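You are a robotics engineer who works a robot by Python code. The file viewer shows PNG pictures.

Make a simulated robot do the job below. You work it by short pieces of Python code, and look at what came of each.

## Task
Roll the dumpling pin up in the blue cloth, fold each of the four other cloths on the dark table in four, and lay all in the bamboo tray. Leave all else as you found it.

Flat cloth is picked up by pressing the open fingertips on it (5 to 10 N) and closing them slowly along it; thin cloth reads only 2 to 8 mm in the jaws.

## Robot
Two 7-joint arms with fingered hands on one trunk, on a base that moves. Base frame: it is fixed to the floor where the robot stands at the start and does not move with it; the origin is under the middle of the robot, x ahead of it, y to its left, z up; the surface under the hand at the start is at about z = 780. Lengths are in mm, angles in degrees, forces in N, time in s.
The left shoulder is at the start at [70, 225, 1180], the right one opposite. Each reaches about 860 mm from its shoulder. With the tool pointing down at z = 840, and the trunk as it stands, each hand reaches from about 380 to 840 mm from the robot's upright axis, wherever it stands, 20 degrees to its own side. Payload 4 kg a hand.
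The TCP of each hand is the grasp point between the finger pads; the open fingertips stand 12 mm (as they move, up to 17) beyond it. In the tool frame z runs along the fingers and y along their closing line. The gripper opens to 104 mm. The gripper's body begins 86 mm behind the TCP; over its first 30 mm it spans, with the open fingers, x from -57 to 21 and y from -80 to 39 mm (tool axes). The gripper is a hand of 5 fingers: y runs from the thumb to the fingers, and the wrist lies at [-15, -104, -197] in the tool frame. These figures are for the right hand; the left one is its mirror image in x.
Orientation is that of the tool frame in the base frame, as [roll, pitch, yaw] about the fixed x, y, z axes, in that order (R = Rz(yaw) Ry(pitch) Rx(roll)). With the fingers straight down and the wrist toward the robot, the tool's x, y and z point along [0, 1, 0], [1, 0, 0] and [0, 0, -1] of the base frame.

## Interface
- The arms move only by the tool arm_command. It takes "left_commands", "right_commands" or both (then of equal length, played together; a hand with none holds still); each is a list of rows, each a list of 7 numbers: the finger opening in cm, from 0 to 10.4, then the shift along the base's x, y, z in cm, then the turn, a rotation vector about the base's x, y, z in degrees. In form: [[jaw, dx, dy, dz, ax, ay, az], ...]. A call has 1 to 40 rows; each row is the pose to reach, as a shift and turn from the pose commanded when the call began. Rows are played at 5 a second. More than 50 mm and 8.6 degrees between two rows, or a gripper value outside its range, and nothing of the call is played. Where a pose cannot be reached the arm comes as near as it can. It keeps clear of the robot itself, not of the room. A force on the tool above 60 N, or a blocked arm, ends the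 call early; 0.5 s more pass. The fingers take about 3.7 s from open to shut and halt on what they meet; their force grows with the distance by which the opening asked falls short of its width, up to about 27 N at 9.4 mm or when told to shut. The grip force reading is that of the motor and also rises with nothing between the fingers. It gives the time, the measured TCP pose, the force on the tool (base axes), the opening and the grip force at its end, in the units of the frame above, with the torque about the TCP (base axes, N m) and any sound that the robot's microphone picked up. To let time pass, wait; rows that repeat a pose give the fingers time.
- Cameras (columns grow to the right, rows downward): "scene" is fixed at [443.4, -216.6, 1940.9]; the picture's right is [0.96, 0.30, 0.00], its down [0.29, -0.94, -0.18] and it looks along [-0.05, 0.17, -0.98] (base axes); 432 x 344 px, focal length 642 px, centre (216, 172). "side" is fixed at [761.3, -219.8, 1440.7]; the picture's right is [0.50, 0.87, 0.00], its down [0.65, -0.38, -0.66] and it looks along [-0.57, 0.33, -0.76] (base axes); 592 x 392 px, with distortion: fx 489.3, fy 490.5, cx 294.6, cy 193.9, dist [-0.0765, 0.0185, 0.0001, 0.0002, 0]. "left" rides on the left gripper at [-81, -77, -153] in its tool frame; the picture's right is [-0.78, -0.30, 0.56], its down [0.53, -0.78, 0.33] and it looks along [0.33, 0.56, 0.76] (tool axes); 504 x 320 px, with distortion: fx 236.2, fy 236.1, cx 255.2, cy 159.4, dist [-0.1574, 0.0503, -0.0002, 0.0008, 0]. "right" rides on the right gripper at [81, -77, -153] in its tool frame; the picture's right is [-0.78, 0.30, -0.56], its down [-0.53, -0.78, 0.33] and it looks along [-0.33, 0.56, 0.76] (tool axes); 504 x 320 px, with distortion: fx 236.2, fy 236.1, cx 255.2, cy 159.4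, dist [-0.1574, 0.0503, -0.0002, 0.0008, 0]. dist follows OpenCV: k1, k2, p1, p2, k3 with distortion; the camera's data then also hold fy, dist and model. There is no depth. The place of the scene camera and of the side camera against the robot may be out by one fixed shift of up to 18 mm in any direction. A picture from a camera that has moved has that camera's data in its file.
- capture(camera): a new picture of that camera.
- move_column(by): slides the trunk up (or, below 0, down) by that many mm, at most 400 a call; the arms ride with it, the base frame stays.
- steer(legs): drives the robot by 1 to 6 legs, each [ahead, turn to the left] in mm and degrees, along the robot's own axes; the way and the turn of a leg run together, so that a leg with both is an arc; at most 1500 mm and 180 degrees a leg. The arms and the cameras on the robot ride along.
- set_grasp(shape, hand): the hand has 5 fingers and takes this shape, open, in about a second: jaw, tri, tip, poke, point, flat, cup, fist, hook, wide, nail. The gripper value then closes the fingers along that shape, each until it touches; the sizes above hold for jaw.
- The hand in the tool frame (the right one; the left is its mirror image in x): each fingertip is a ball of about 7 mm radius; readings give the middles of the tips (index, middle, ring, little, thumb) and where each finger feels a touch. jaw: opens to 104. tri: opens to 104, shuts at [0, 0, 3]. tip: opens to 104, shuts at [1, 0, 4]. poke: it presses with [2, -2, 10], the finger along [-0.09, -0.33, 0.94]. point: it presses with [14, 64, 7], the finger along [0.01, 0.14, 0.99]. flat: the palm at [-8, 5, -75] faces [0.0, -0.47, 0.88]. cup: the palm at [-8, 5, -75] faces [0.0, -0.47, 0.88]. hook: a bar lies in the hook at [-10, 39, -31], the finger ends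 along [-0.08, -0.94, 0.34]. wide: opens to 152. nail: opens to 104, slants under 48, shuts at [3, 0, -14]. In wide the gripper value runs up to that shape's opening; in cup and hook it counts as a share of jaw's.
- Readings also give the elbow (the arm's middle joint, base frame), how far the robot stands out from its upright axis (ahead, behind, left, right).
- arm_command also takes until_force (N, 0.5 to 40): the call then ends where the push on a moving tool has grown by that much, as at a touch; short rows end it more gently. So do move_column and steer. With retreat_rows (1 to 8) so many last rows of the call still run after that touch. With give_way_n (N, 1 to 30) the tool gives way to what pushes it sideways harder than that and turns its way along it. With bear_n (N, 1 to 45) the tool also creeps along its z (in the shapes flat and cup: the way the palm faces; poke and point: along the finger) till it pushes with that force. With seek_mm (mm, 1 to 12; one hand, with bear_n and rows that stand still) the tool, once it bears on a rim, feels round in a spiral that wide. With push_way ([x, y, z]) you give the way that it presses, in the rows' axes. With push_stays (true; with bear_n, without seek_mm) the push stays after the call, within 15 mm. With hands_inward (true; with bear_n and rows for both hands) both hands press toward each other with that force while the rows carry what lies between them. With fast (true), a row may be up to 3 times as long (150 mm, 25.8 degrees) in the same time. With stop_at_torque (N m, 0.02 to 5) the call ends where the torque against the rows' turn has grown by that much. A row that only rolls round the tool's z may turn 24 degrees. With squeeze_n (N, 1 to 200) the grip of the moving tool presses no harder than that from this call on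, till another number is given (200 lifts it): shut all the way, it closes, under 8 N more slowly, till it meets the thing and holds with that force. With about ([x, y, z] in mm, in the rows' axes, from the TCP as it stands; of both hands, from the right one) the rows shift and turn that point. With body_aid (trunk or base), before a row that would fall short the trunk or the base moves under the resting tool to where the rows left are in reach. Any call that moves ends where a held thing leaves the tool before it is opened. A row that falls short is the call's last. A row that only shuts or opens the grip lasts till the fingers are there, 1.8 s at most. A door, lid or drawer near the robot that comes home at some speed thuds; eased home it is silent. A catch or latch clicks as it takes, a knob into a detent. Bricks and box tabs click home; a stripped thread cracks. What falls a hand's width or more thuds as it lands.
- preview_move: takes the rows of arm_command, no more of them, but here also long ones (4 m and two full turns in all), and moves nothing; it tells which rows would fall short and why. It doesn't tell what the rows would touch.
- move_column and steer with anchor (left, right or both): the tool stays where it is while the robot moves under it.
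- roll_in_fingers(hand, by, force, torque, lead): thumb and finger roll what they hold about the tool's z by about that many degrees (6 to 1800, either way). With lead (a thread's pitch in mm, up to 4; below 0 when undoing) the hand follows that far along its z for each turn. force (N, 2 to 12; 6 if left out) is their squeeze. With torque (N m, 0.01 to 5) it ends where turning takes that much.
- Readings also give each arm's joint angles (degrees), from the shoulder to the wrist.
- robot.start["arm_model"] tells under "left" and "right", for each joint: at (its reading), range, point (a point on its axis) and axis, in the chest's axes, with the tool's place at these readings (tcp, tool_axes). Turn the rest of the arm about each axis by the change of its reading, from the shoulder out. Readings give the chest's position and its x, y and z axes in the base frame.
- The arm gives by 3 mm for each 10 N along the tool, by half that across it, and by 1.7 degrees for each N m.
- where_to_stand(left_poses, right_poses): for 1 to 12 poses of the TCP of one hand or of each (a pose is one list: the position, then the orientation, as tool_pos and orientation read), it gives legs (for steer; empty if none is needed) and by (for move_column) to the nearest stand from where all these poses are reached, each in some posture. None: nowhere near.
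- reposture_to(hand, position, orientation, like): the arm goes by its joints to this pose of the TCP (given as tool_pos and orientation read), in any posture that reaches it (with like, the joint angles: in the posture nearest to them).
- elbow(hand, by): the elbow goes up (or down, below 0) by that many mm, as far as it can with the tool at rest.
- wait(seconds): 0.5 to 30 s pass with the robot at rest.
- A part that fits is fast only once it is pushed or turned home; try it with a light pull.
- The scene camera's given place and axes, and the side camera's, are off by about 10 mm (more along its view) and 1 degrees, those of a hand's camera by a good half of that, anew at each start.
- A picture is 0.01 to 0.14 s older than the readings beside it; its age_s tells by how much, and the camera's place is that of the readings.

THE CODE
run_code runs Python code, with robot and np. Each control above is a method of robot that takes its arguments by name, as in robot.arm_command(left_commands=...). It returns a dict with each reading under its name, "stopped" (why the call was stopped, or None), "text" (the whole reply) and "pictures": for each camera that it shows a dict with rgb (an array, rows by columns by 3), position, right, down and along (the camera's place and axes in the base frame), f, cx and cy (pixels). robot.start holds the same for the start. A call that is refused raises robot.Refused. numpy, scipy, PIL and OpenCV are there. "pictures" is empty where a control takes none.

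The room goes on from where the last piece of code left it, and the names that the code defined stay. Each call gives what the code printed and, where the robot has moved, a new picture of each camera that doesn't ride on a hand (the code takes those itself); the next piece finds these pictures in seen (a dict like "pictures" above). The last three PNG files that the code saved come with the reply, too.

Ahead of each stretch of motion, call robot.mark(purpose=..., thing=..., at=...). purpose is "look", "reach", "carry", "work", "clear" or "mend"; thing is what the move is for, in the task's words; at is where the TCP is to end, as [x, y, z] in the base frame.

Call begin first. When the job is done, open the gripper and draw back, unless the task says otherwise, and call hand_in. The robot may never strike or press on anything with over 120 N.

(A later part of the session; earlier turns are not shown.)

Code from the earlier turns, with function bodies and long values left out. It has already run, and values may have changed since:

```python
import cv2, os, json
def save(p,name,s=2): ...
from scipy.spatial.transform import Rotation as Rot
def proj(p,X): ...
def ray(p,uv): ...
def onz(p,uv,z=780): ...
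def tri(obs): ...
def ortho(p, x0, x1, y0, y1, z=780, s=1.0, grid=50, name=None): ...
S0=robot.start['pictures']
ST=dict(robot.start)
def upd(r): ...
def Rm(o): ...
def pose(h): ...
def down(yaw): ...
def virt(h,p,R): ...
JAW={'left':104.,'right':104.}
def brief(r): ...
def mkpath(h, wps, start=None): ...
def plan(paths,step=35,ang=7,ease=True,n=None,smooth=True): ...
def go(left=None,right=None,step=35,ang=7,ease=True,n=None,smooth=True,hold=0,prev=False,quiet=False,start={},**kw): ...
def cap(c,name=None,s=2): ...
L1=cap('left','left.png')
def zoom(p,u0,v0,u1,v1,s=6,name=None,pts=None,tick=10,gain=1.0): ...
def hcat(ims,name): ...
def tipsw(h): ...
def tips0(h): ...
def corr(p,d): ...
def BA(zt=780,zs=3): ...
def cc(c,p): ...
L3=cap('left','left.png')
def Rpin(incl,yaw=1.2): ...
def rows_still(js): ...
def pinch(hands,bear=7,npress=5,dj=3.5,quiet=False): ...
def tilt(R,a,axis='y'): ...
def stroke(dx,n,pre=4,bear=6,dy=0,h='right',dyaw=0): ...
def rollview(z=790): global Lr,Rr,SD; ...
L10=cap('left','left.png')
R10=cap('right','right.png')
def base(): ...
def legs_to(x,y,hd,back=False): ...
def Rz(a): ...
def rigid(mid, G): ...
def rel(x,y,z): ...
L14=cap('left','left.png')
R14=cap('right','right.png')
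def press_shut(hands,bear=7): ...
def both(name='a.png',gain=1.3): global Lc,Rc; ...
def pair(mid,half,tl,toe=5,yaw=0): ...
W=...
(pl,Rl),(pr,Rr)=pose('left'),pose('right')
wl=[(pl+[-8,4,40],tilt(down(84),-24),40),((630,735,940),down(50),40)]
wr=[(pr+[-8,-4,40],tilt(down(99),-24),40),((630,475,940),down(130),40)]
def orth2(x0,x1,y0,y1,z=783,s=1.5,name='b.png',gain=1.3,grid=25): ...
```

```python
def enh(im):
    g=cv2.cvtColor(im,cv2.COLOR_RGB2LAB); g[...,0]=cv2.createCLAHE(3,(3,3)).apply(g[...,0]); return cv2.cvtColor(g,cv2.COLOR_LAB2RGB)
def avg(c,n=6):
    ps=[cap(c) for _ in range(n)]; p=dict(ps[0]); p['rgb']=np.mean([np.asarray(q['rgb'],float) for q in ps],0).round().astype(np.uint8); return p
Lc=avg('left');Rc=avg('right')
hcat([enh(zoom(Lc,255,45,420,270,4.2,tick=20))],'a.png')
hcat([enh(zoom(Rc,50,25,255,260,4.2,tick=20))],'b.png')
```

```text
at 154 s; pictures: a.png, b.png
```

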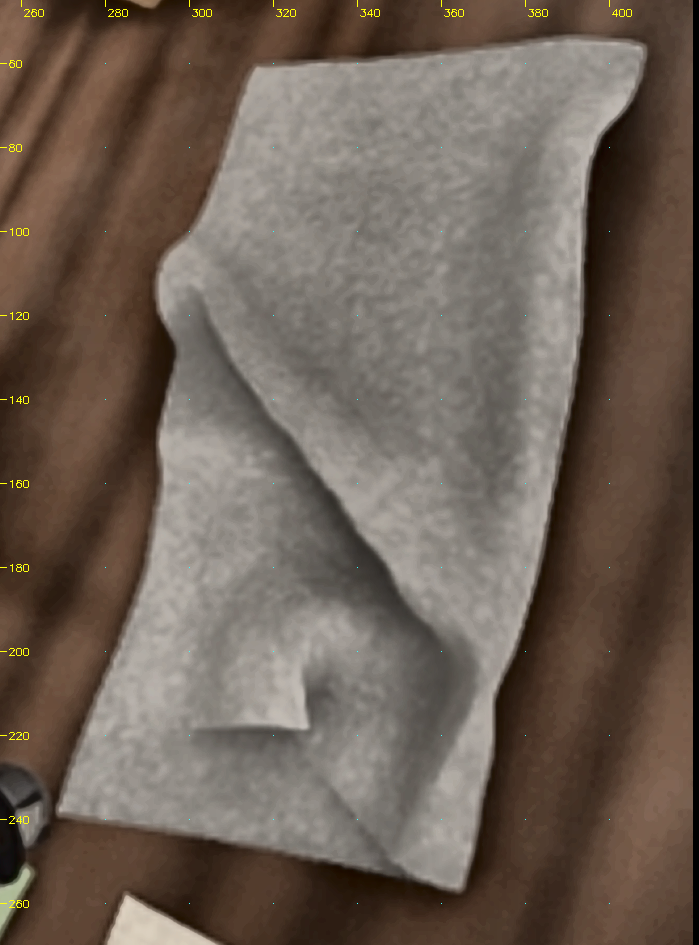

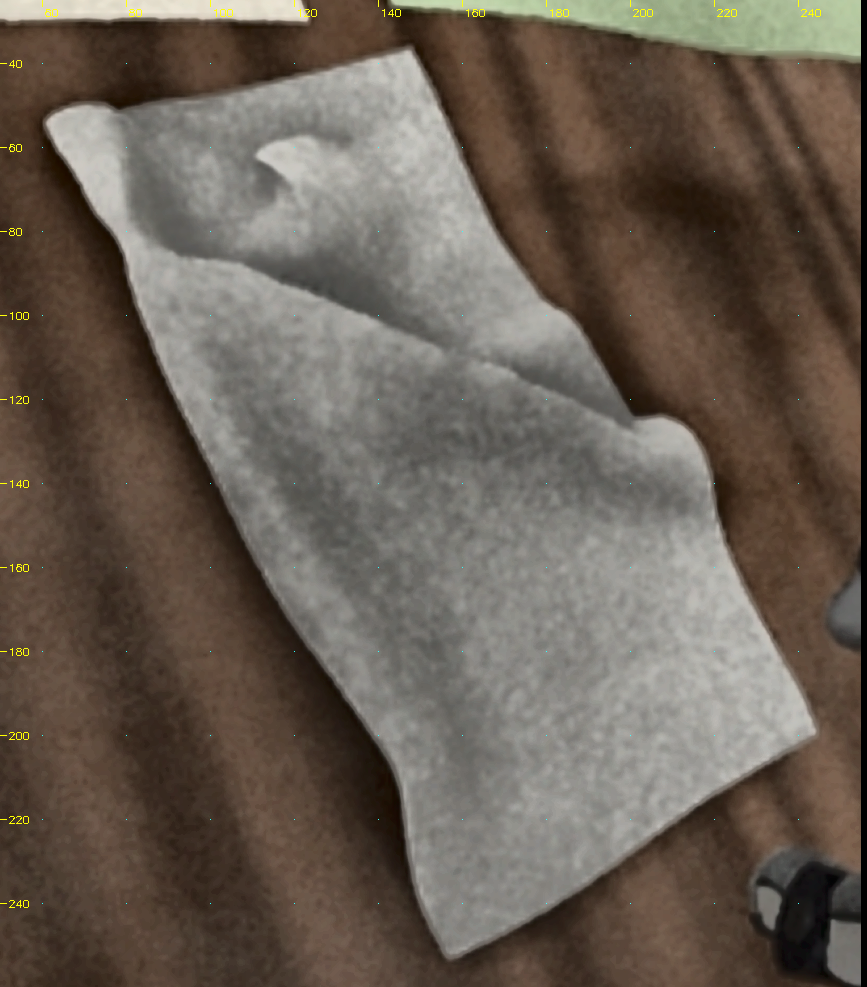

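```python
l,r_=cc('left',Lc),cc('right',Rc)
for n,a,b in [('tip',(328,218.5),(111,62)),('tipfold',(303,219),(133,58.5)),('cornerL',(268.5,238),(148,36.5)),('cornerR',(315.5,61),(244,199)),('spineL',(365,256.5),(61,54)),('spineR',(408.5,56),(157,253))]:
    X,e=tri([(l,a),(r_,b)]); print(n,X.round(1),e)
hcat([enh(ortho(l,530,760,620,810,z=785,s=3.2,grid=25)),enh(ortho(r_,530,760,620,810,z=785,s=3.2,grid=25))],'a.png')
print(pose('left')[0],pose('right')[0],JAW)
```

```text
tip [607.9 719.2 795.5] [array([0.6, 0.2]), array([ 0.6, -0.1])]
tipfold [643.9 733.5 784.3] [array([0.3, 0.1]), array([ 0.3, -0.1])]
cornerL [681.8 780.4 782.7] [array([0.5, 0.2]), array([ 0.5, -0.1])]
cornerR [733.5 474.  780.8] [array([0.4, 0.1]), array([ 0.4, -0.2])]
spineL [552.4 743.  783.9] [array([0.7, 0.3]), array([ 0.7, -0. ])]
spineR [585.  458.6 779.6] [array([0.3, 0. ]), array([ 0.3, -0.2])]
[630.1 735.2 940.2] [630.6 474.6 940.6] {'left': 40.0, 'right': 40.0}
at 154 s; pictures: a.png
```

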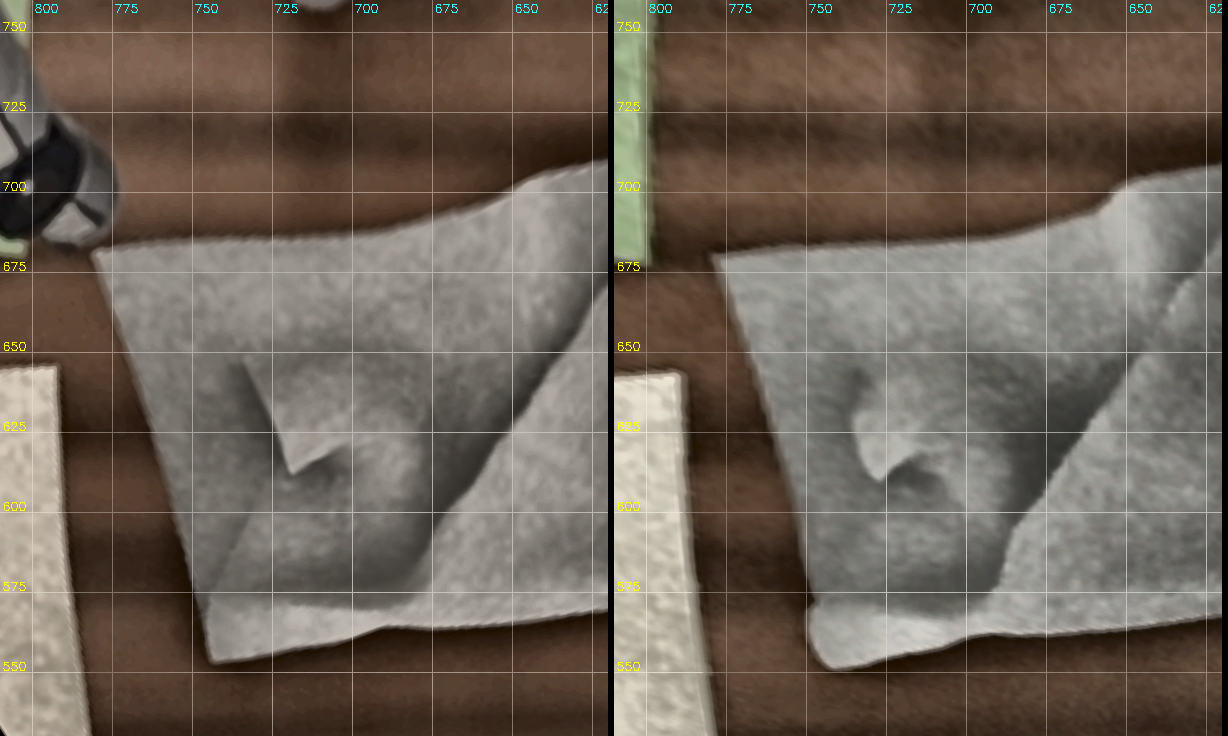

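```python
def gray(im): return cv2.cvtColor(im,cv2.COLOR_RGB2GRAY).astype(np.float32)
def hp(g,s1=0.9,s2=3.5):
    g=np.log(g+5); return cv2.GaussianBlur(g,(0,0),s1)-cv2.GaussianBlur(g,(0,0),s2)
box=(690,1030,435,770)
refs=[hp(gray(ortho(cc(h,p),*box,z=781,s=1,grid=0))) for h,p in [('left',L14),('right',R14),('left',L1),('left',L10),('right',R10),('left',L3)]]
for i,a in enumerate(refs):
    t=refs[0][130:280,60:260]; m=cv2.matchTemplate(a[120:290,50:270],t,cv2.TM_CCOEFF_NORMED); print(i,cv2.minMaxLoc(m)[1::2],a[130:280,60:260].std())
ac=cv2.matchTemplate(refs[0][25:315,25:315],refs[1][130:200,130:200],cv2.TM_CCOEFF_NORMED)
hcat([np.repeat(np.clip(128+a*4000,0,255).astype(np.uint8)[...,None],3,2) for a in refs[:3]]+[np.repeat(np.clip(128+ac*300,0,255).astype(np.uint8)[...,None],3,2)],'a.png')
```

```text
0 (1.0, (10, 10)) 0.01111554
1 (0.564659595489502, (9, 11)) 0.014847057
2 (0.7062264084815979, (10, 8)) 0.010065445
3 (0.05941099673509598, (11, 0)) 0.1217445
4 (0.03280571848154068, (9, 10)) 0.1454006
5 (0.6204841136932373, (11, 10)) 0.0082180435
at 154 s; pictures: a.png
```

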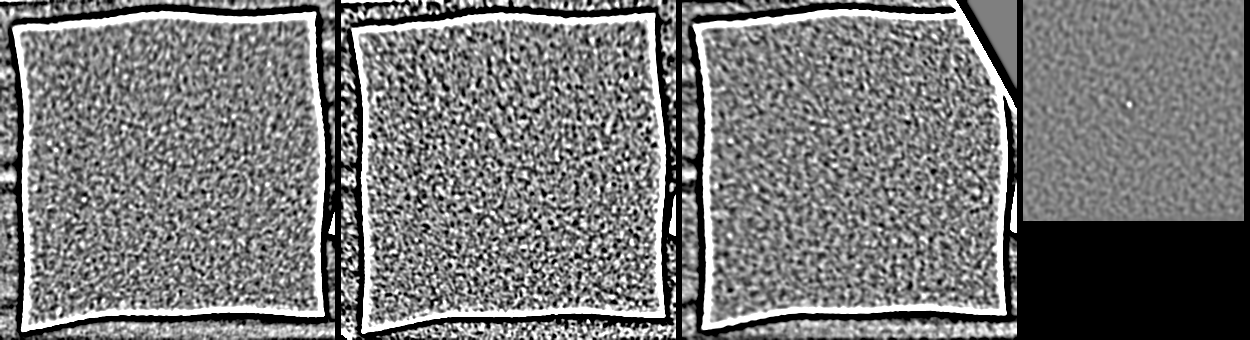

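```python
def mkref(views,box,inner):
    # views: list of (camera name, picture); aligned to the first by an affine fit
    out=[];
    for h,p in views:
        a=np.clip(hp(gray(ortho(cc(h,p),*box,z=781,s=1,grid=0))),-.035,.035)
        if out:
            m=np.zeros(a.shape,np.uint8); m[inner[0]:inner[1],inner[2]:inner[3]]=1
            r0,r1,c0,c1=inner
            mm=cv2.matchTemplate(a[max(0,r0-10):r1+10,max(0,c0-10):c1+10],out[0][r0:r1,c0:c1],cv2.TM_CCOEFF_NORMED); loc=cv2.minMaxLoc(mm)[3]
            Wm=np.array([[1,0,loc[0]-10],[0,1,loc[1]-10]],np.float32)
            try: rho,Wm=cv2.findTransformECC(out[0],a,Wm,cv2.MOTION_AFFINE,(3,50,1e-5),m,1)
            except Exception as e: rho=-1
            print('ecc',round(rho,2),Wm.round(3).tolist())
            a=cv2.warpAffine(a,Wm,a.shape[::-1],flags=cv2.INTER_LINEAR|cv2.WARP_INVERSE_MAP)
        out.append(a)
    return dict(im=np.mean(out,0).astype(np.float32),box=box)
REF={'grey':mkref([('left',L14),('right',R14),('left',L1),('left',L3)],box,(50,300,35,290))}
def trace(ref,views,pts,z=784,half=17,angs=None,thr=0.0,mirrors=(0,1)):
    # for points (x,y): best matching place in the flat cloth: score, flat x, flat y, angle, mirrored
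    x0,x1,y0,y1=ref['box']; res=[]
    angs=np.arange(-180,180,4) if angs is None else angs
    for (x,y) in pts:
        best=(-1,)
        for h,p in views:
            m=half*2
            a=np.clip(hp(gray(ortho(cc(h,p),x-m,x+m,y-m,y+m,z=z,s=1,grid=0))),-.035,.035)
            for mir in mirrors:
                b=a[::-1].copy() if mir else a
                for an in angs:
                    M=cv2.getRotationMatrix2D((m-.5,m-.5),float(an),1)
                    t=cv2.warpAffine(b,M,(2*m,2*m))[m-half:m+half,m-half:m+half]
                    _,s,_,loc=cv2.minMaxLoc(cv2.matchTemplate(ref['im'],t,cv2.TM_CCOEFF_NORMED))
                    if s>best[0]: best=(round(s,2),x1-loc[1]-half,y1-loc[0]-half,int(an),mir,h[0])
        res.append(best)
        if best[0]>=thr: print((x,y),best)
    return res
import time;t0=time.time()
pts=[(665,755),(665,720),(665,685),(685,650),(630,745),(630,690),(595,705),(590,650),(640,620),(700,600),(710,545),(712,497),(660,490),(610,490),(660,560),(600,570)]
trace(REF['grey'],[('left',Lc)],pts,half=16);print(time.time()-t0)
```

```text
ecc 0.56 [[1.0019999742507935, 0.003000000026077032, -1.5829999446868896], [-0.004999999888241291, 1.0010000467300415, 1.8220000267028809]]
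ecc 0.72 [[1.003999948501587, -0.0020000000949949026, 0.07999999821186066], [0.0010000000474974513, 1.0019999742507935, -2.86899995803833]]
ecc 0.6 [[0.9990000128746033, -0.0, 0.7789999842643738], [0.0020000000949949026, 0.9980000257492065, 0.6349999904632568]]
(665, 755) (0.69, 988, 737, -4, 0, 'l')
(665, 720) (0.61, 989, 736, -12, 0, 'l')
(665, 685) (0.52, 983, 701, -8, 0, 'l')
(685, 650) (0.79, 998, 661, -12, 0, 'l')
(630, 745) (0.7, 1000, 601, -72, 1, 'l')
(630, 690) (0.52, 788, 731, -64, 0, 'l')
(595, 705) (0.62, 1004, 531, 176, 0, 'l')
(590, 650) (0.61, 733, 467, 120, 0, 'l')
(640, 620) (0.8, 991, 693, -56, 0, 'l')
(700, 600) (0.79, 712, 639, 44, 1, 'l')
(710, 545) (0.84, 994, 528, 4, 0, 'l')
(712, 497) (0.7, 990, 680, -176, 1, 'l')
(660, 490) (0.74, 943, 473, -4, 0, 'l')
(610, 490) (0.58, 783, 752, 104, 0, 'l')
(660, 560) (0.78, 945, 545, -4, 0, 'l')
(600, 570) (0.65, 992, 673, -176, 0, 'l')
3.338836669921875
at 154 s; pictures: none, as the robot has not moved
```

```python
def hpn(g):
    a=hp(g); e=cv2.GaussianBlur(a*a,(0,0),3.0); s=np.sqrt(e)
    a=a/(s+0.004); w=np.clip((0.04-s)/0.015,0,1); return (a*w).astype(np.float32)
def mkref(views,box,inner):
    out=[]
    for h,p in views:
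        a=hpn(gray(ortho(cc(h,p),*box,z=781,s=1,grid=0)))
        if out:
            r0,r1,c0,c1=inner; m=np.zeros(a.shape,np.uint8); m[r0:r1,c0:c1]=1
            loc=cv2.minMaxLoc(cv2.matchTemplate(a[r0-10:r1+10,c0-10:c1+10],out[0][r0:r1,c0:c1],cv2.TM_CCOEFF_NORMED))[3]
            Wm=np.array([[1,0,loc[0]-10],[0,1,loc[1]-10]],np.float32)
            try: rho,Wm=cv2.findTransformECC(out[0],a,Wm,cv2.MOTION_AFFINE,(3,50,1e-5),m,1)
            except Exception as e: rho=-1
            print('ecc',round(rho,2))
            if rho<0.25: continue
            a=cv2.warpAffine(a,Wm,a.shape[::-1],flags=cv2.INTER_LINEAR|cv2.WARP_INVERSE_MAP)
        out.append(a)
    return dict(im=np.mean(out,0).astype(np.float32),box=box)
REF['grey']=mkref([('left',L14),('right',R14),('left',L1),('left',L3)],box,(50,300,35,290))
def trace(ref,views,pts,z=784,half=17,angs=None,thr=0.0,mirrors=(0,1),show=True):
    x0,x1,y0,y1=ref['box']; res=[]
    angs=np.arange(-180,180,4) if angs is None else angs
    R_=ref['im']; nr=np.sqrt(np.maximum(cv2.matchTemplate(R_**2,np.ones((2*half,2*half),np.float32),cv2.TM_CCORR),0)); nr=np.maximum(nr,np.percentile(nr,50)*.9)
    for (x,y) in pts:
        best=(-1,)
        for h,p in views:
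            m=half*2
            a=hpn(gray(ortho(cc(h,p),x-m,x+m,y-m,y+m,z=z,s=1,grid=0)))
            for mir in mirrors:
                b=a[::-1].copy() if mir else a
                for an in angs:
                    M=cv2.getRotationMatrix2D((m-.5,m-.5),float(an),1)
                    t=cv2.warpAffine(b,M,(2*m,2*m))[m-half:m+half,m-half:m+half]
                    c=cv2.matchTemplate(R_,t,cv2.TM_CCORR)/nr/max(np.linalg.norm(t),half*1.0)
                    _,s,_,loc=cv2.minMaxLoc(c)
                    if s>best[0]: best=(round(s,2),x1-loc[1]-half,y1-loc[0]-half,int(an),mir,h[0])
        res.append(best)
        if show and best[0]>=thr: print((x,y),best)
    return res
pts=[(x,y) for y in range(760,660,-15) for x in range(585,690,15)]+[(x,y) for y in range(650,470,-30) for x in range(595,720,30)]
trace(REF['grey'],[('left',Lc),('right',Rc)],pts,half=14,thr=0.56);
```

```text
ecc 0.55
ecc 0.71
ecc 0.59
(660, 745) (0.59, 819, 505, -172, 0, 'r')
(645, 730) (0.56, 895, 485, -76, 1, 'l')
(615, 715) (0.58, 925, 484, -60, 1, 'r')
(660, 715) (0.58, 984, 732, -8, 0, 'r')
(600, 700) (0.56, 902, 717, 24, 0, 'l')
(660, 700) (0.59, 982, 717, -8, 0, 'r')
(675, 700) (0.59, 995, 714, -8, 0, 'l')
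(600, 685) (0.61, 705, 530, 112, 0, 'l')
(615, 685) (0.59, 732, 756, -32, 1, 'r')
(630, 685) (0.56, 993, 642, 120, 0, 'r')
(660, 685) (0.6, 979, 702, -4, 0, 'r')
(585, 670) (0.58, 794, 690, 172, 0, 'r')
(660, 670) (0.6, 978, 686, -8, 0, 'r')
(595, 650) (0.64, 887, 639, -4, 0, 'r')
(625, 650) (0.59, 915, 637, 0, 0, 'r')
(655, 650) (0.59, 969, 665, -8, 0, 'l')
(715, 650) (0.65, 730, 756, 44, 0, 'r')
(595, 620) (0.67, 885, 612, -4, 0, 'r')
(625, 620) (0.57, 915, 609, -4, 0, 'r')
(625, 590) (0.78, 911, 578, -4, 0, 'l')
(655, 590) (0.72, 943, 577, -4, 0, 'r')
(685, 590) (0.56, 971, 575, 4, 0, 'r')
(595, 560) (0.62, 805, 582, 160, 1, 'l')
(625, 560) (0.83, 909, 548, -4, 0, 'l')
(655, 560) (0.81, 939, 545, -4, 0, 'l')
(685, 560) (0.81, 970, 543, -4, 0, 'l')
(625, 530) (0.73, 908, 520, -4, 0, 'r')
(655, 530) (0.67, 938, 515, -4, 0, 'l')
(685, 530) (0.79, 969, 513, 0, 0, 'l')
(715, 530) (0.73, 1000, 512, 0, 0, 'l')
(625, 500) (0.73, 908, 488, 0, 0, 'r')
(655, 500) (0.74, 938, 484, -4, 0, 'l')
(685, 500) (0.69, 969, 483, 0, 0, 'l')
at 154 s; pictures: none, as the robot has not moved
```

```python
robot.mark(purpose='mend',thing='grey cloth: draw the pleat out of the upper layer',at=[617,713,795])
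RL=down(98)
wl=[((618,718,850),down(90),30),((617,713,795.3),RL,30)]
wr=[((630,465,935),down(134),40),((630,460,930),down(138),40)]
go(left=wl,prev=True)
go(left=wl,step=16,ang=7)
both()
hcat([zoom(Lc,180,130,330,290,4,gain=1.4),zoom(Rc,50,20,200,150,4,gain=1.2)],'b.png')
```

```text
9 rows: every row is in reach
t=156.4 stopped=None
 L [616.1, 713.2, 795.3] [-179.8, 0.1, 97.8] F=[-0.4, 1.6, 1.5] open=28.2 grip=0.0
 R [630.3, 474.8, 940.1] [179.9, 0.0, 129.9] F=[-1.4, 2.3, 0.3] open=38.7 grip=0.1
  left joints allow a turn about the tool's z of: [70.0, -80.0]
at 156 s; pictures: scene, side, a.png, b.png
```

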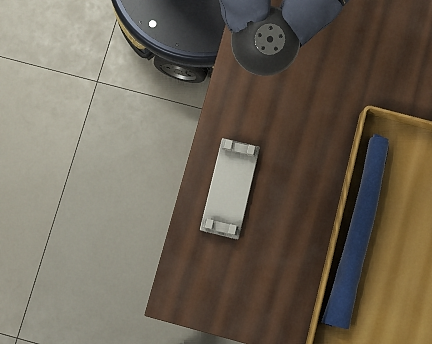

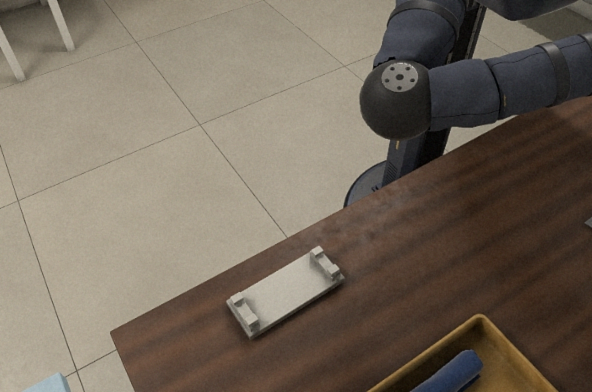

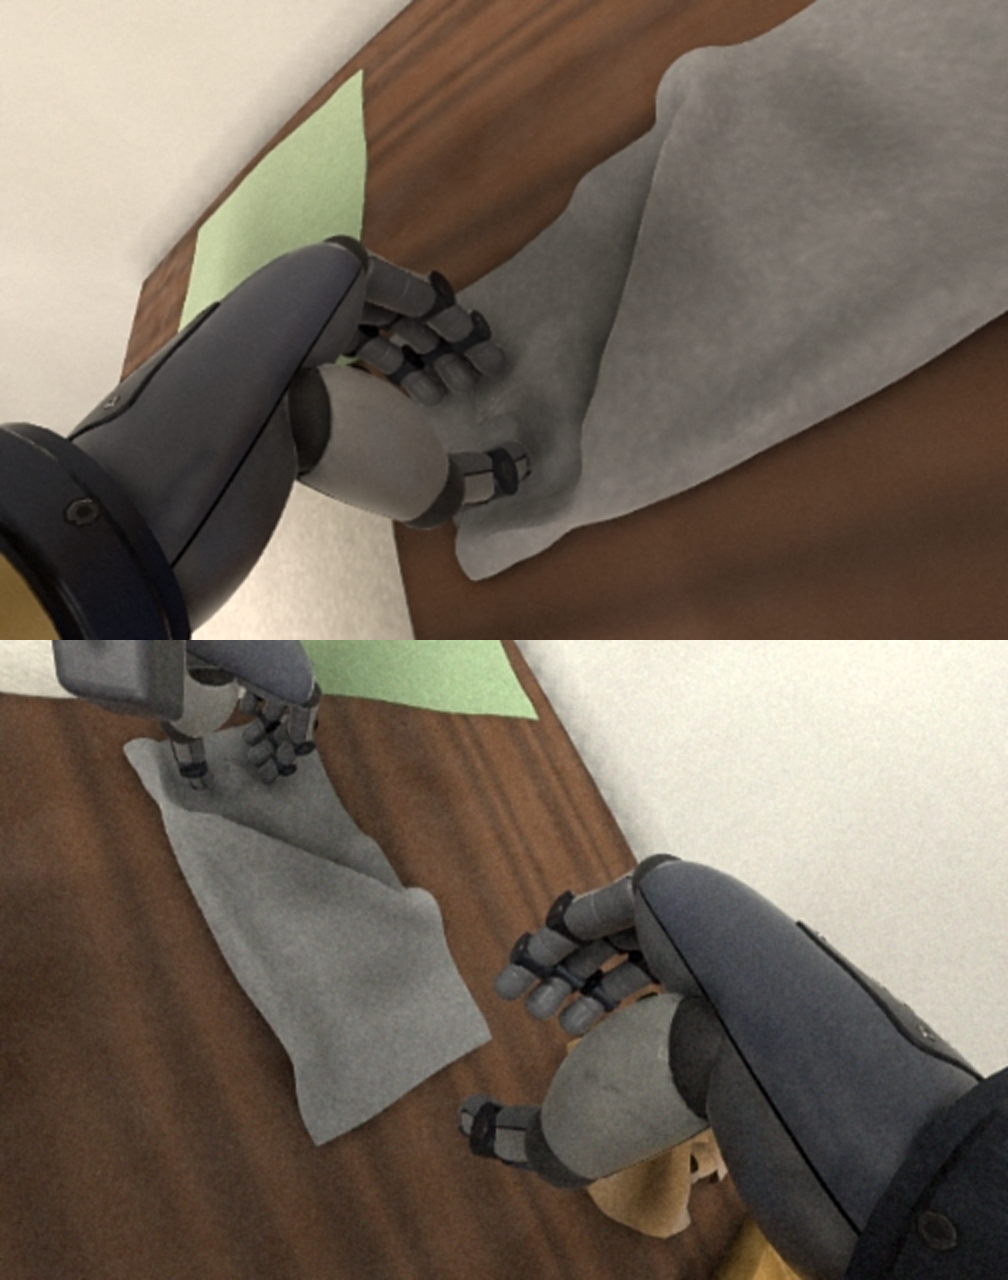

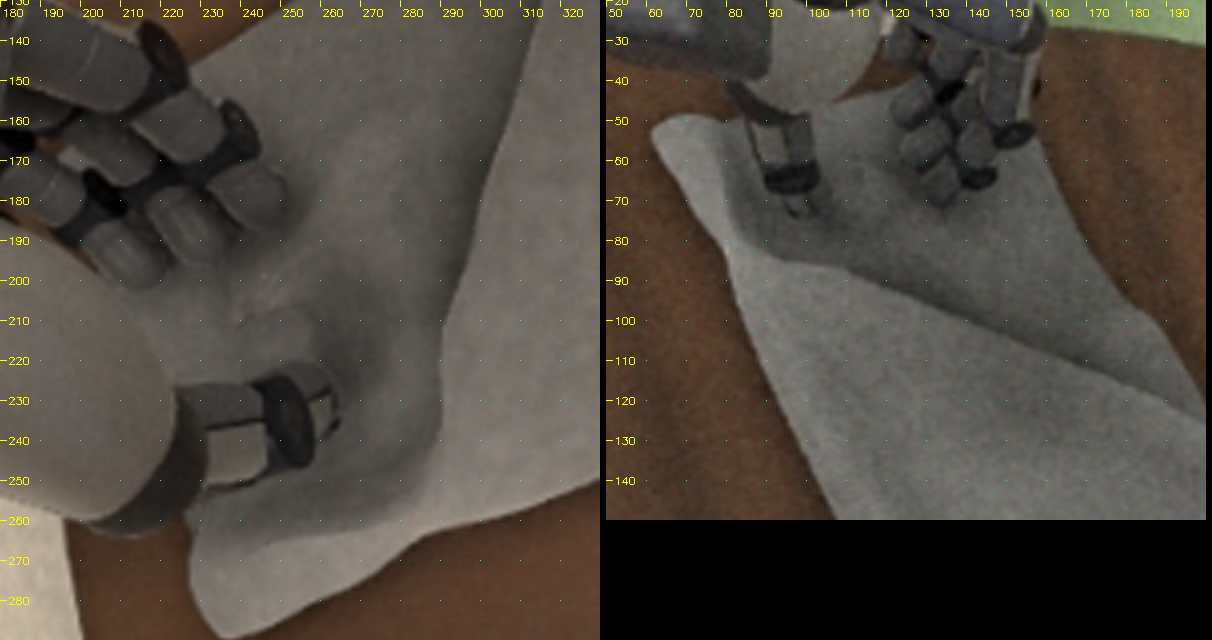

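```python
go(left=[(None,None,0)],n=1,hold=2,ease=False)
print(ST['left_fingertips'])
both()
hcat([zoom(Lc,180,130,330,290,4,gain=1.4),zoom(Rc,50,20,200,150,4,gain=1.2)],'b.png')
```

```text
t=158.5 stopped=None
 L [616.5, 713.1, 795.4] [-179.8, 0.1, 97.7] F=[-1.0, 1.8, 1.1] open=0.0 grip=27.4
 R [630.3, 474.6, 940.1] [179.9, 0.0, 129.9] F=[-1.4, 2.2, 0.3] open=38.7 grip=0.0
  left joints allow a turn about the tool's z of: [70.0, -80.0]
[[-5.4, 5.2, 4.7], [11.7, 5.5, 4.3], [28.0, 0.0, 1.2], [42.8, 2.0, -12.2], [0.8, -6.0, 2.2]]
at 159 s; pictures: scene, side, a.png, b.png
```

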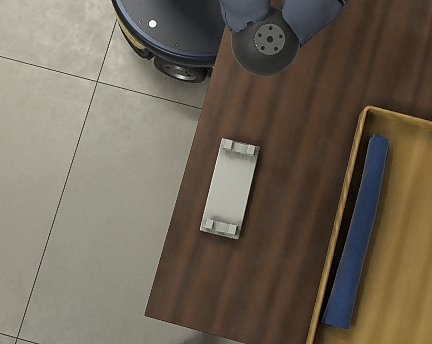

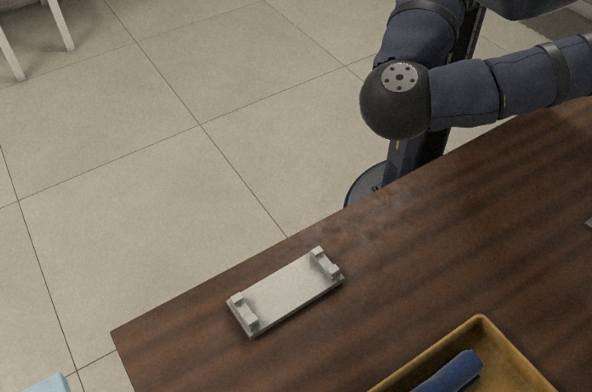

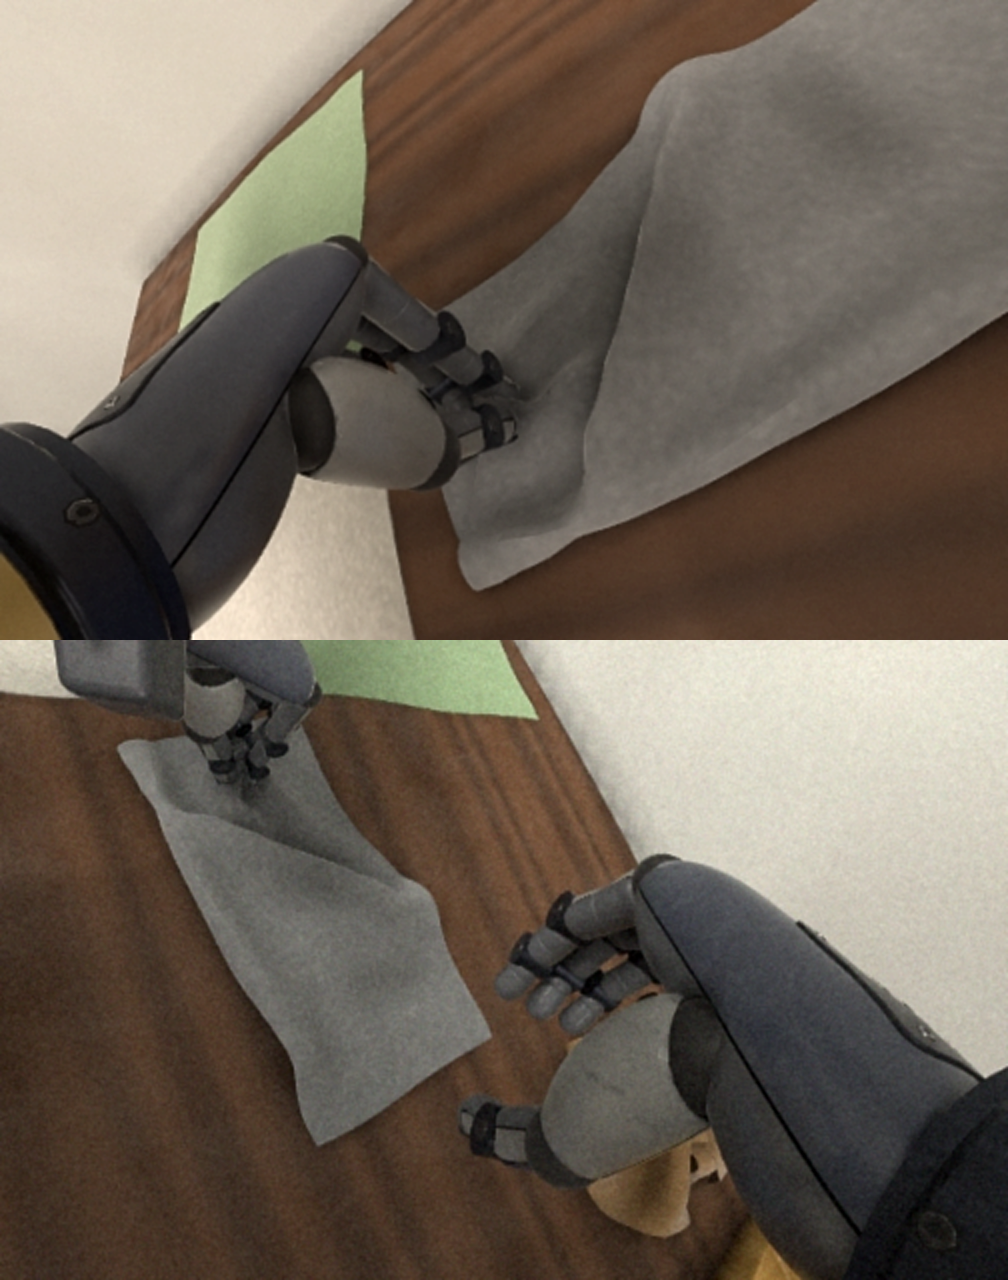

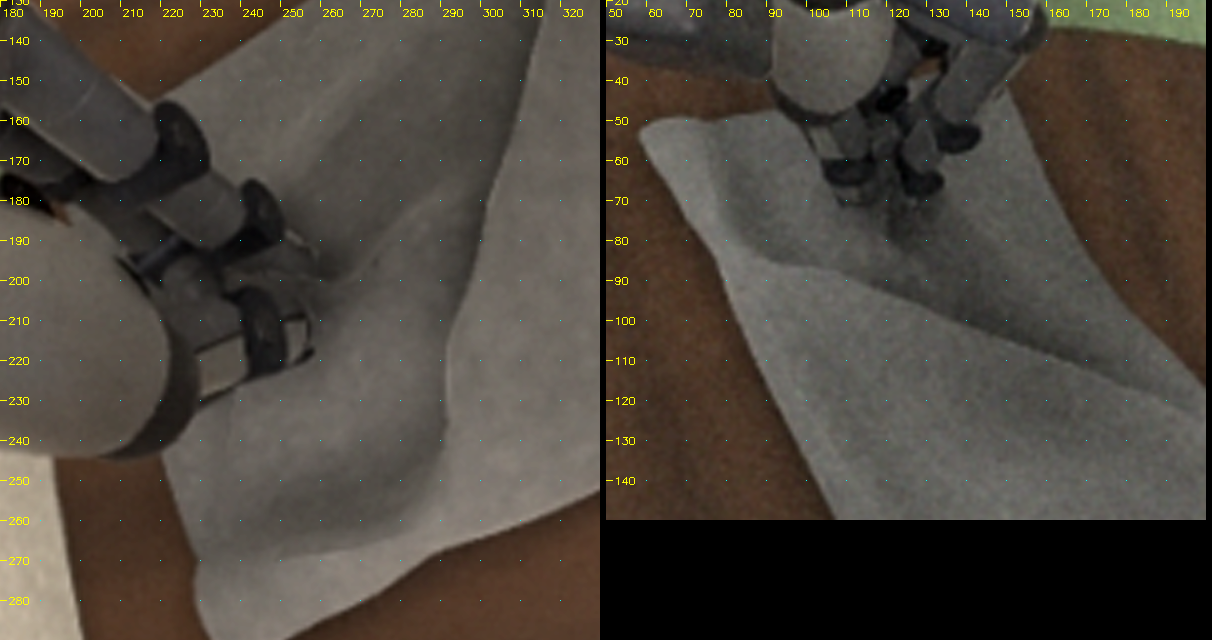

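```python
go(left=[((618,722,815),RL),((622,745,820),RL)],step=7)
both()
orth2(520,780,430,830,s=1.5)
```

```text
t=161.3 stopped=None
 L [622.9, 745.0, 819.8] [179.7, 0.0, 98.3] F=[-1.4, 0.9, -1.3] open=0.0 grip=26.8
 R [630.3, 474.4, 939.9] [179.9, 0.0, 129.9] F=[-1.4, 2.1, 0.3] open=38.7 grip=0.1
  left joints allow a turn about the tool's z of: [70.0, -80.0]
at 161 s; pictures: scene, side, a.png, b.png
```

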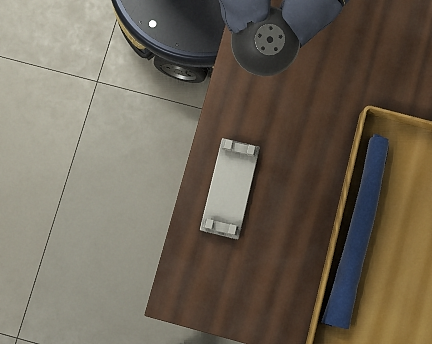

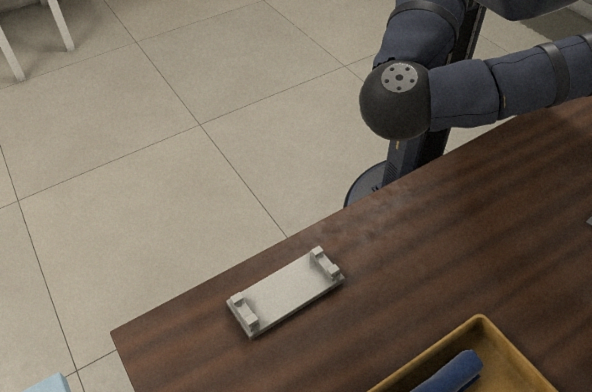

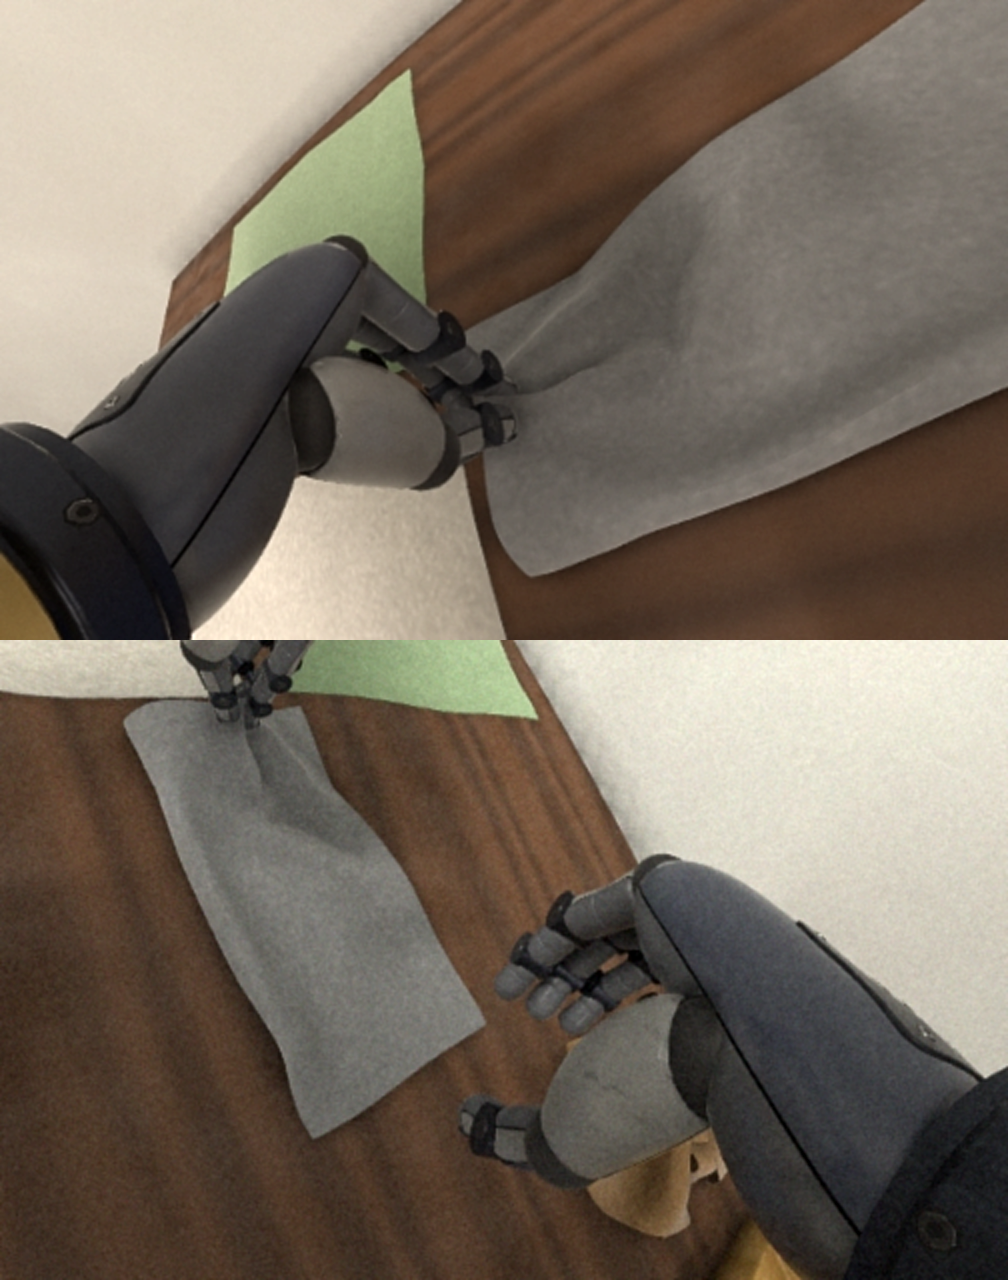

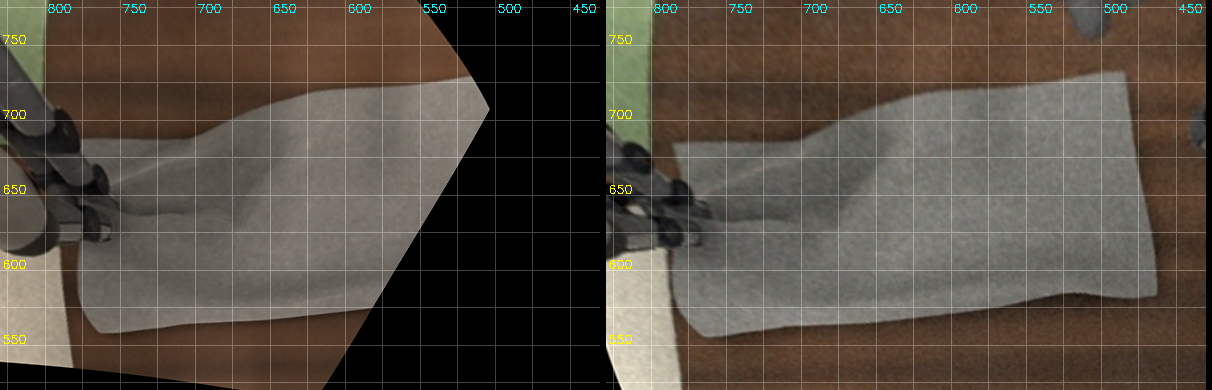

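```python
go(left=[((627,754,808),RL),((630,758,797),RL)],step=8,quiet=True)
go(left=[((631,758,798),RL,28)],n=1,hold=4,ease=False,quiet=True)
robot.mark(purpose='clear',thing='grey cloth',at=[630,735,940])
go(left=[((631,758,835),down(92),36),((630,735,940),down(50),40)],step=22)
Lc=avg('left',4);Rc=avg('right',4)
orth2(520,780,430,830,s=1.5)
hcat([enh(zoom(Lc,255,45,420,280,3.6,tick=20)),enh(zoom(Rc,50,15,255,260,3.4,tick=20))],'a.png')
pts=[(x,y) for y in range(760,480,-30) for x in range(595,720,30)]
trace(REF['grey'],[('left',Lc),('right',Rc)],pts,half=15,thr=0.58,angs=np.arange(-28,20,4));
```

```text
t=166.1 stopped=None
 L [629.8, 735.7, 940.9] [-179.6, -0.2, 50.2] F=[-0.2, 1.8, -2.3] open=38.7 grip=0.0
 R [630.3, 474.7, 940.0] [179.9, 0.0, 129.9] F=[-2.6, 1.3, 1.0] open=38.7 grip=0.0
  left joints allow a turn about the tool's z of: [200.0, -130.0]
(655, 730) (0.65, 970, 704, -8, 0, 'l')
(595, 670) (0.66, 891, 643, -4, 0, 'r')
(625, 670) (0.58, 921, 639, -4, 0, 'r')
(685, 670) (0.73, 991, 640, -8, 0, 'r')
(595, 640) (0.65, 888, 611, -4, 0, 'l')
(625, 640) (0.62, 918, 610, -4, 0, 'l')
(655, 640) (0.58, 949, 609, -4, 0, 'r')
(625, 610) (0.77, 917, 579, -4, 0, 'l')
(655, 610) (0.82, 948, 578, -4, 0, 'l')
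(685, 610) (0.64, 979, 577, 0, 0, 'r')
(625, 580) (0.82, 915, 550, -4, 0, 'l')
(655, 580) (0.74, 946, 548, -4, 0, 'l')
(685, 580) (0.79, 977, 546, 0, 0, 'l')
(625, 550) (0.82, 914, 519, -4, 0, 'l')
(655, 550) (0.67, 946, 520, -4, 0, 'r')
(685, 550) (0.81, 976, 515, -4, 0, 'l')
(625, 520) (0.84, 914, 488, -4, 0, 'l')
(655, 520) (0.74, 945, 486, 0, 0, 'l')
(685, 520) (0.65, 975, 485, -4, 0, 'l')
(625, 490) (0.66, 914, 460, 0, 0, 'r')
at 166 s; pictures: scene, side, b.png, a.png
```

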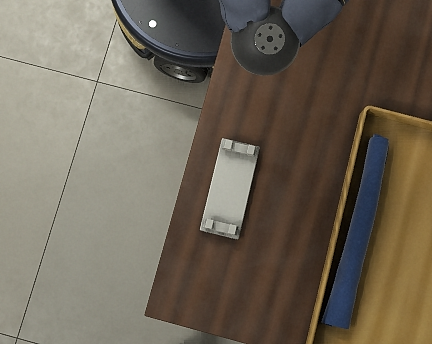

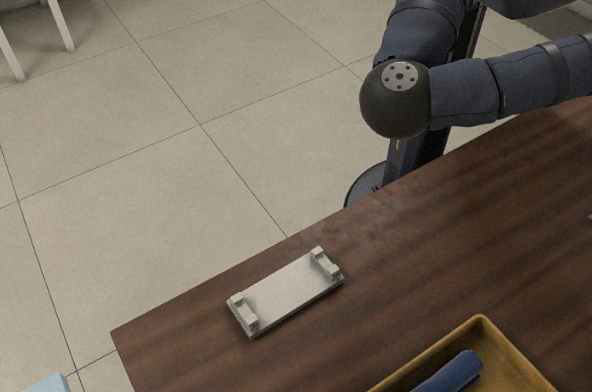

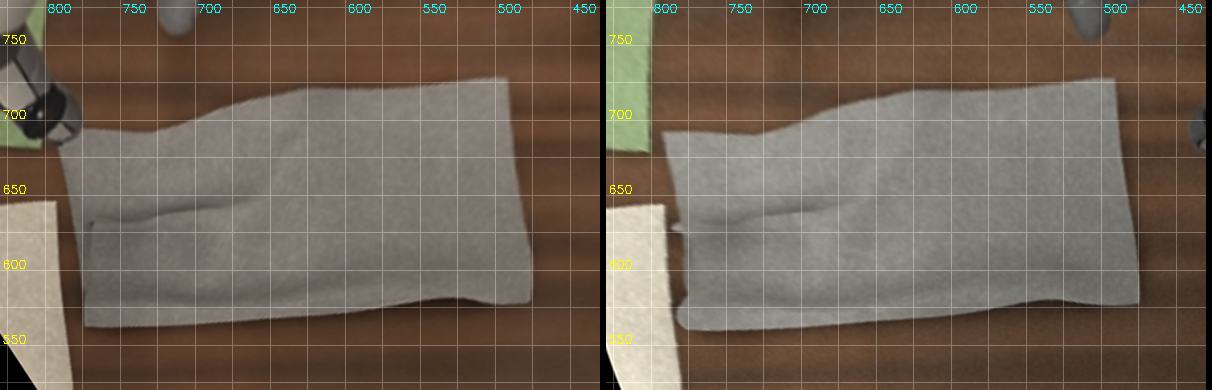

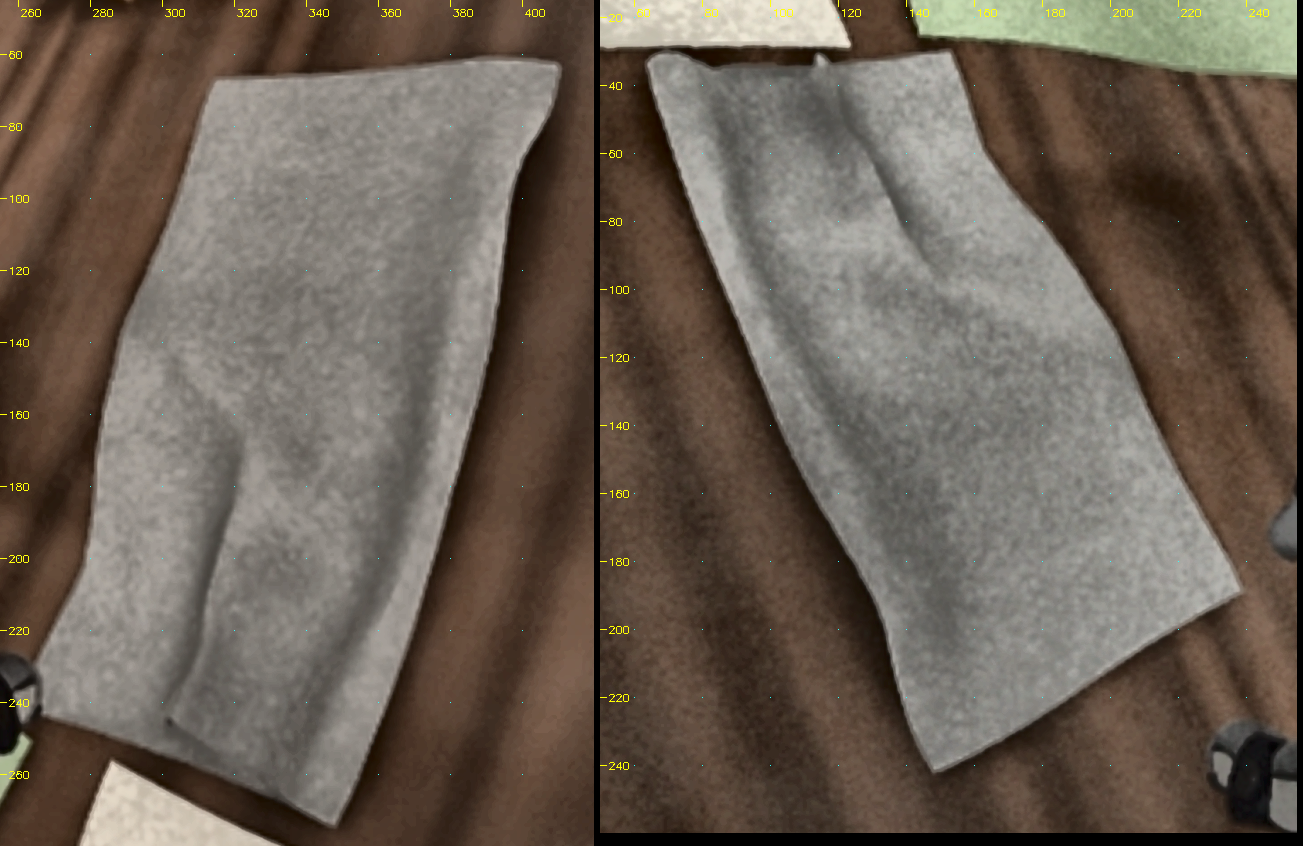

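```python
def opp(mid,half,yaw,far='right',lean=0,roll=0):
    # hands face each other across the fold line, which runs along azimuth yaw; returns (left,right)
    G=Rz(yaw)*Rot.from_euler('x',roll,degrees=True); m=np.array(mid,float); v=Rz(yaw).apply([half,0,0]); s=1 if far=='right' else -1
    return (m-s*v,G*tilt(down(0),-lean)),(m+s*v,G*tilt(down(180),-lean))
def p6(w): return [*np.round(w[0],1),*np.round(w[1].as_euler('xyz',degrees=True),1)]
TC=np.array([797.5,-46])
def T(u,v,z): return np.r_[TC+Rz(2).apply([u,v,0])[:2],z]
a,b=opp((640,633.7,795),52.5,6.6)
h1=opp((640,633.7,840),52.5,6.6)
go(left=[h1[0],a],right=[h1[1],b],prev=True)
for lean in(0,12):
    Ws=[opp(T(68,-185,940),52,2,lean=lean),opp(T(68,-25,803),52,2,lean=lean)]
    r=robot.where_to_stand(left_poses=[p6(w[0]) for w in Ws],right_poses=[p6(w[1]) for w in Ws]); print(r['text'])
s=cc('side',S0['side'])
for uv in[(140,73),(265,35)]:
    d=ray(s,uv)[0]
    for x in (40,80,120): print(uv,(s['position']+d*(x-s['position'][0])/d[0]).round())
```

```text
11 rows: every row is in reach
legs: None
by: None
legs: [[0.0, -74.1], [546.0, 0.0], [0.0, 59.1]]
by: -100.0
(140, 73) [ 40. -98. 956.]
(140, 73) [  80. -104.  983.]
(140, 73) [ 120. -111. 1010.]
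(265, 35) [ 40. 141. 950.]
(265, 35) [ 80. 122. 977.]
(265, 35) [ 120.  102. 1005.]
at 166 s; pictures: scene, side
```

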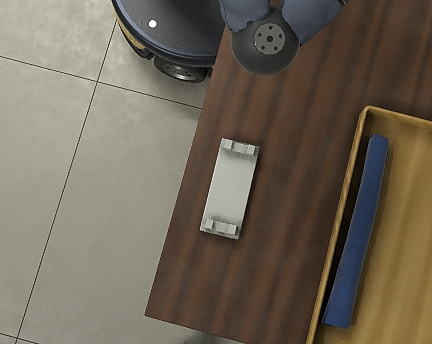

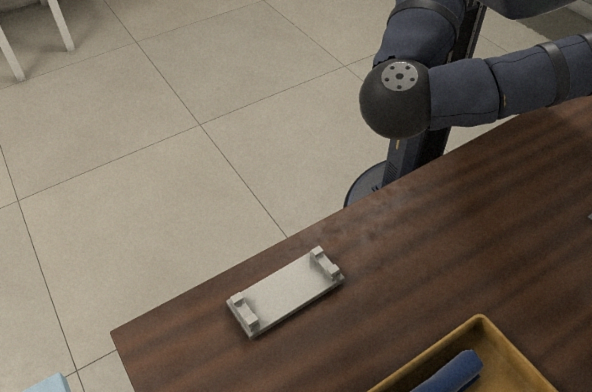

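```python
def tohere(w,bp,dz=0):
    b,h=base(); G=Rz(h-bp[2]); p=G.apply(np.r_[w[0][:2]-np.array(bp[:2]),0])+np.r_[b,w[0][2]-dz]; return (p,G*w[1])
def test_from(bp,Ws,dz=0,pre=[]):
    wl=[w[0] for w in pre]+[tohere(w[0],bp,dz) for w in Ws]; wr=[w[1] for w in pre]+[tohere(w[1],bp,dz) for w in Ws]
    print(bp,dz,end=' '); go(left=wl,right=wr,prev=True,smooth=False)
pre=[opp((640,633.7,960),52.5,6.6)]
for lean in(0,10):
  for bp,dz in[((270,60,-12),0),((270,60,-12),-80),((300,60,-12),0),((300,60,-12),-80)]:
    Ws=[opp(T(68,-185,960),52,2,lean=lean),opp(T(68,-100,860),52,2,lean=lean),opp(T(68,-25,803),52,2,lean=lean)]
    print(lean,end=' ');test_from(bp,Ws,dz,pre)
```

```text
0 (270, 60, -12) 0 24 rows: right hand would fall short: row 16, 17, 18, 19, 20, 21, 22, 23, 24 (row 16: the arm is stretched; short by 10.0 mm and 0.0 degrees; no clear posture reaches the last pose from here; it does with the base 100.0 mm ahead and 0.0 to the left; it does with the tool turned by [7.0, -29.0, 0.0] degrees about the base axes; with body_aid the robot looks for a place from which the rows are in reach)
0 (270, 60, -12) -80 24 rows: right hand would fall short: row 16, 17, 18, 19, 20, 21, 22, 23, 24 (row 16: the arm is stretched; short by 9.0 mm and 0.0 degrees; no clear posture reaches the last pose from here; it does with the base 100.0 mm ahead and 0.0 to the left; it does with the tool turned by [7.0, -29.0, 0.0] degrees about the base axes; with body_aid the robot looks for a place from which the rows are in reach)
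0 (300, 60, -12) 0 23 rows: every row is in reach
0 (300, 60, -12) -80 24 rows: every row is in reach
10 (270, 60, -12) 0 24 rows: every row is in reach
10 (270, 60, -12) -80 24 rows: every row is in reach
10 (300, 60, -12) 0 23 rows: every row is in reach
10 (300, 60, -12) -80 24 rows: every row is in reach
at 166 s; pictures: scene, side
```

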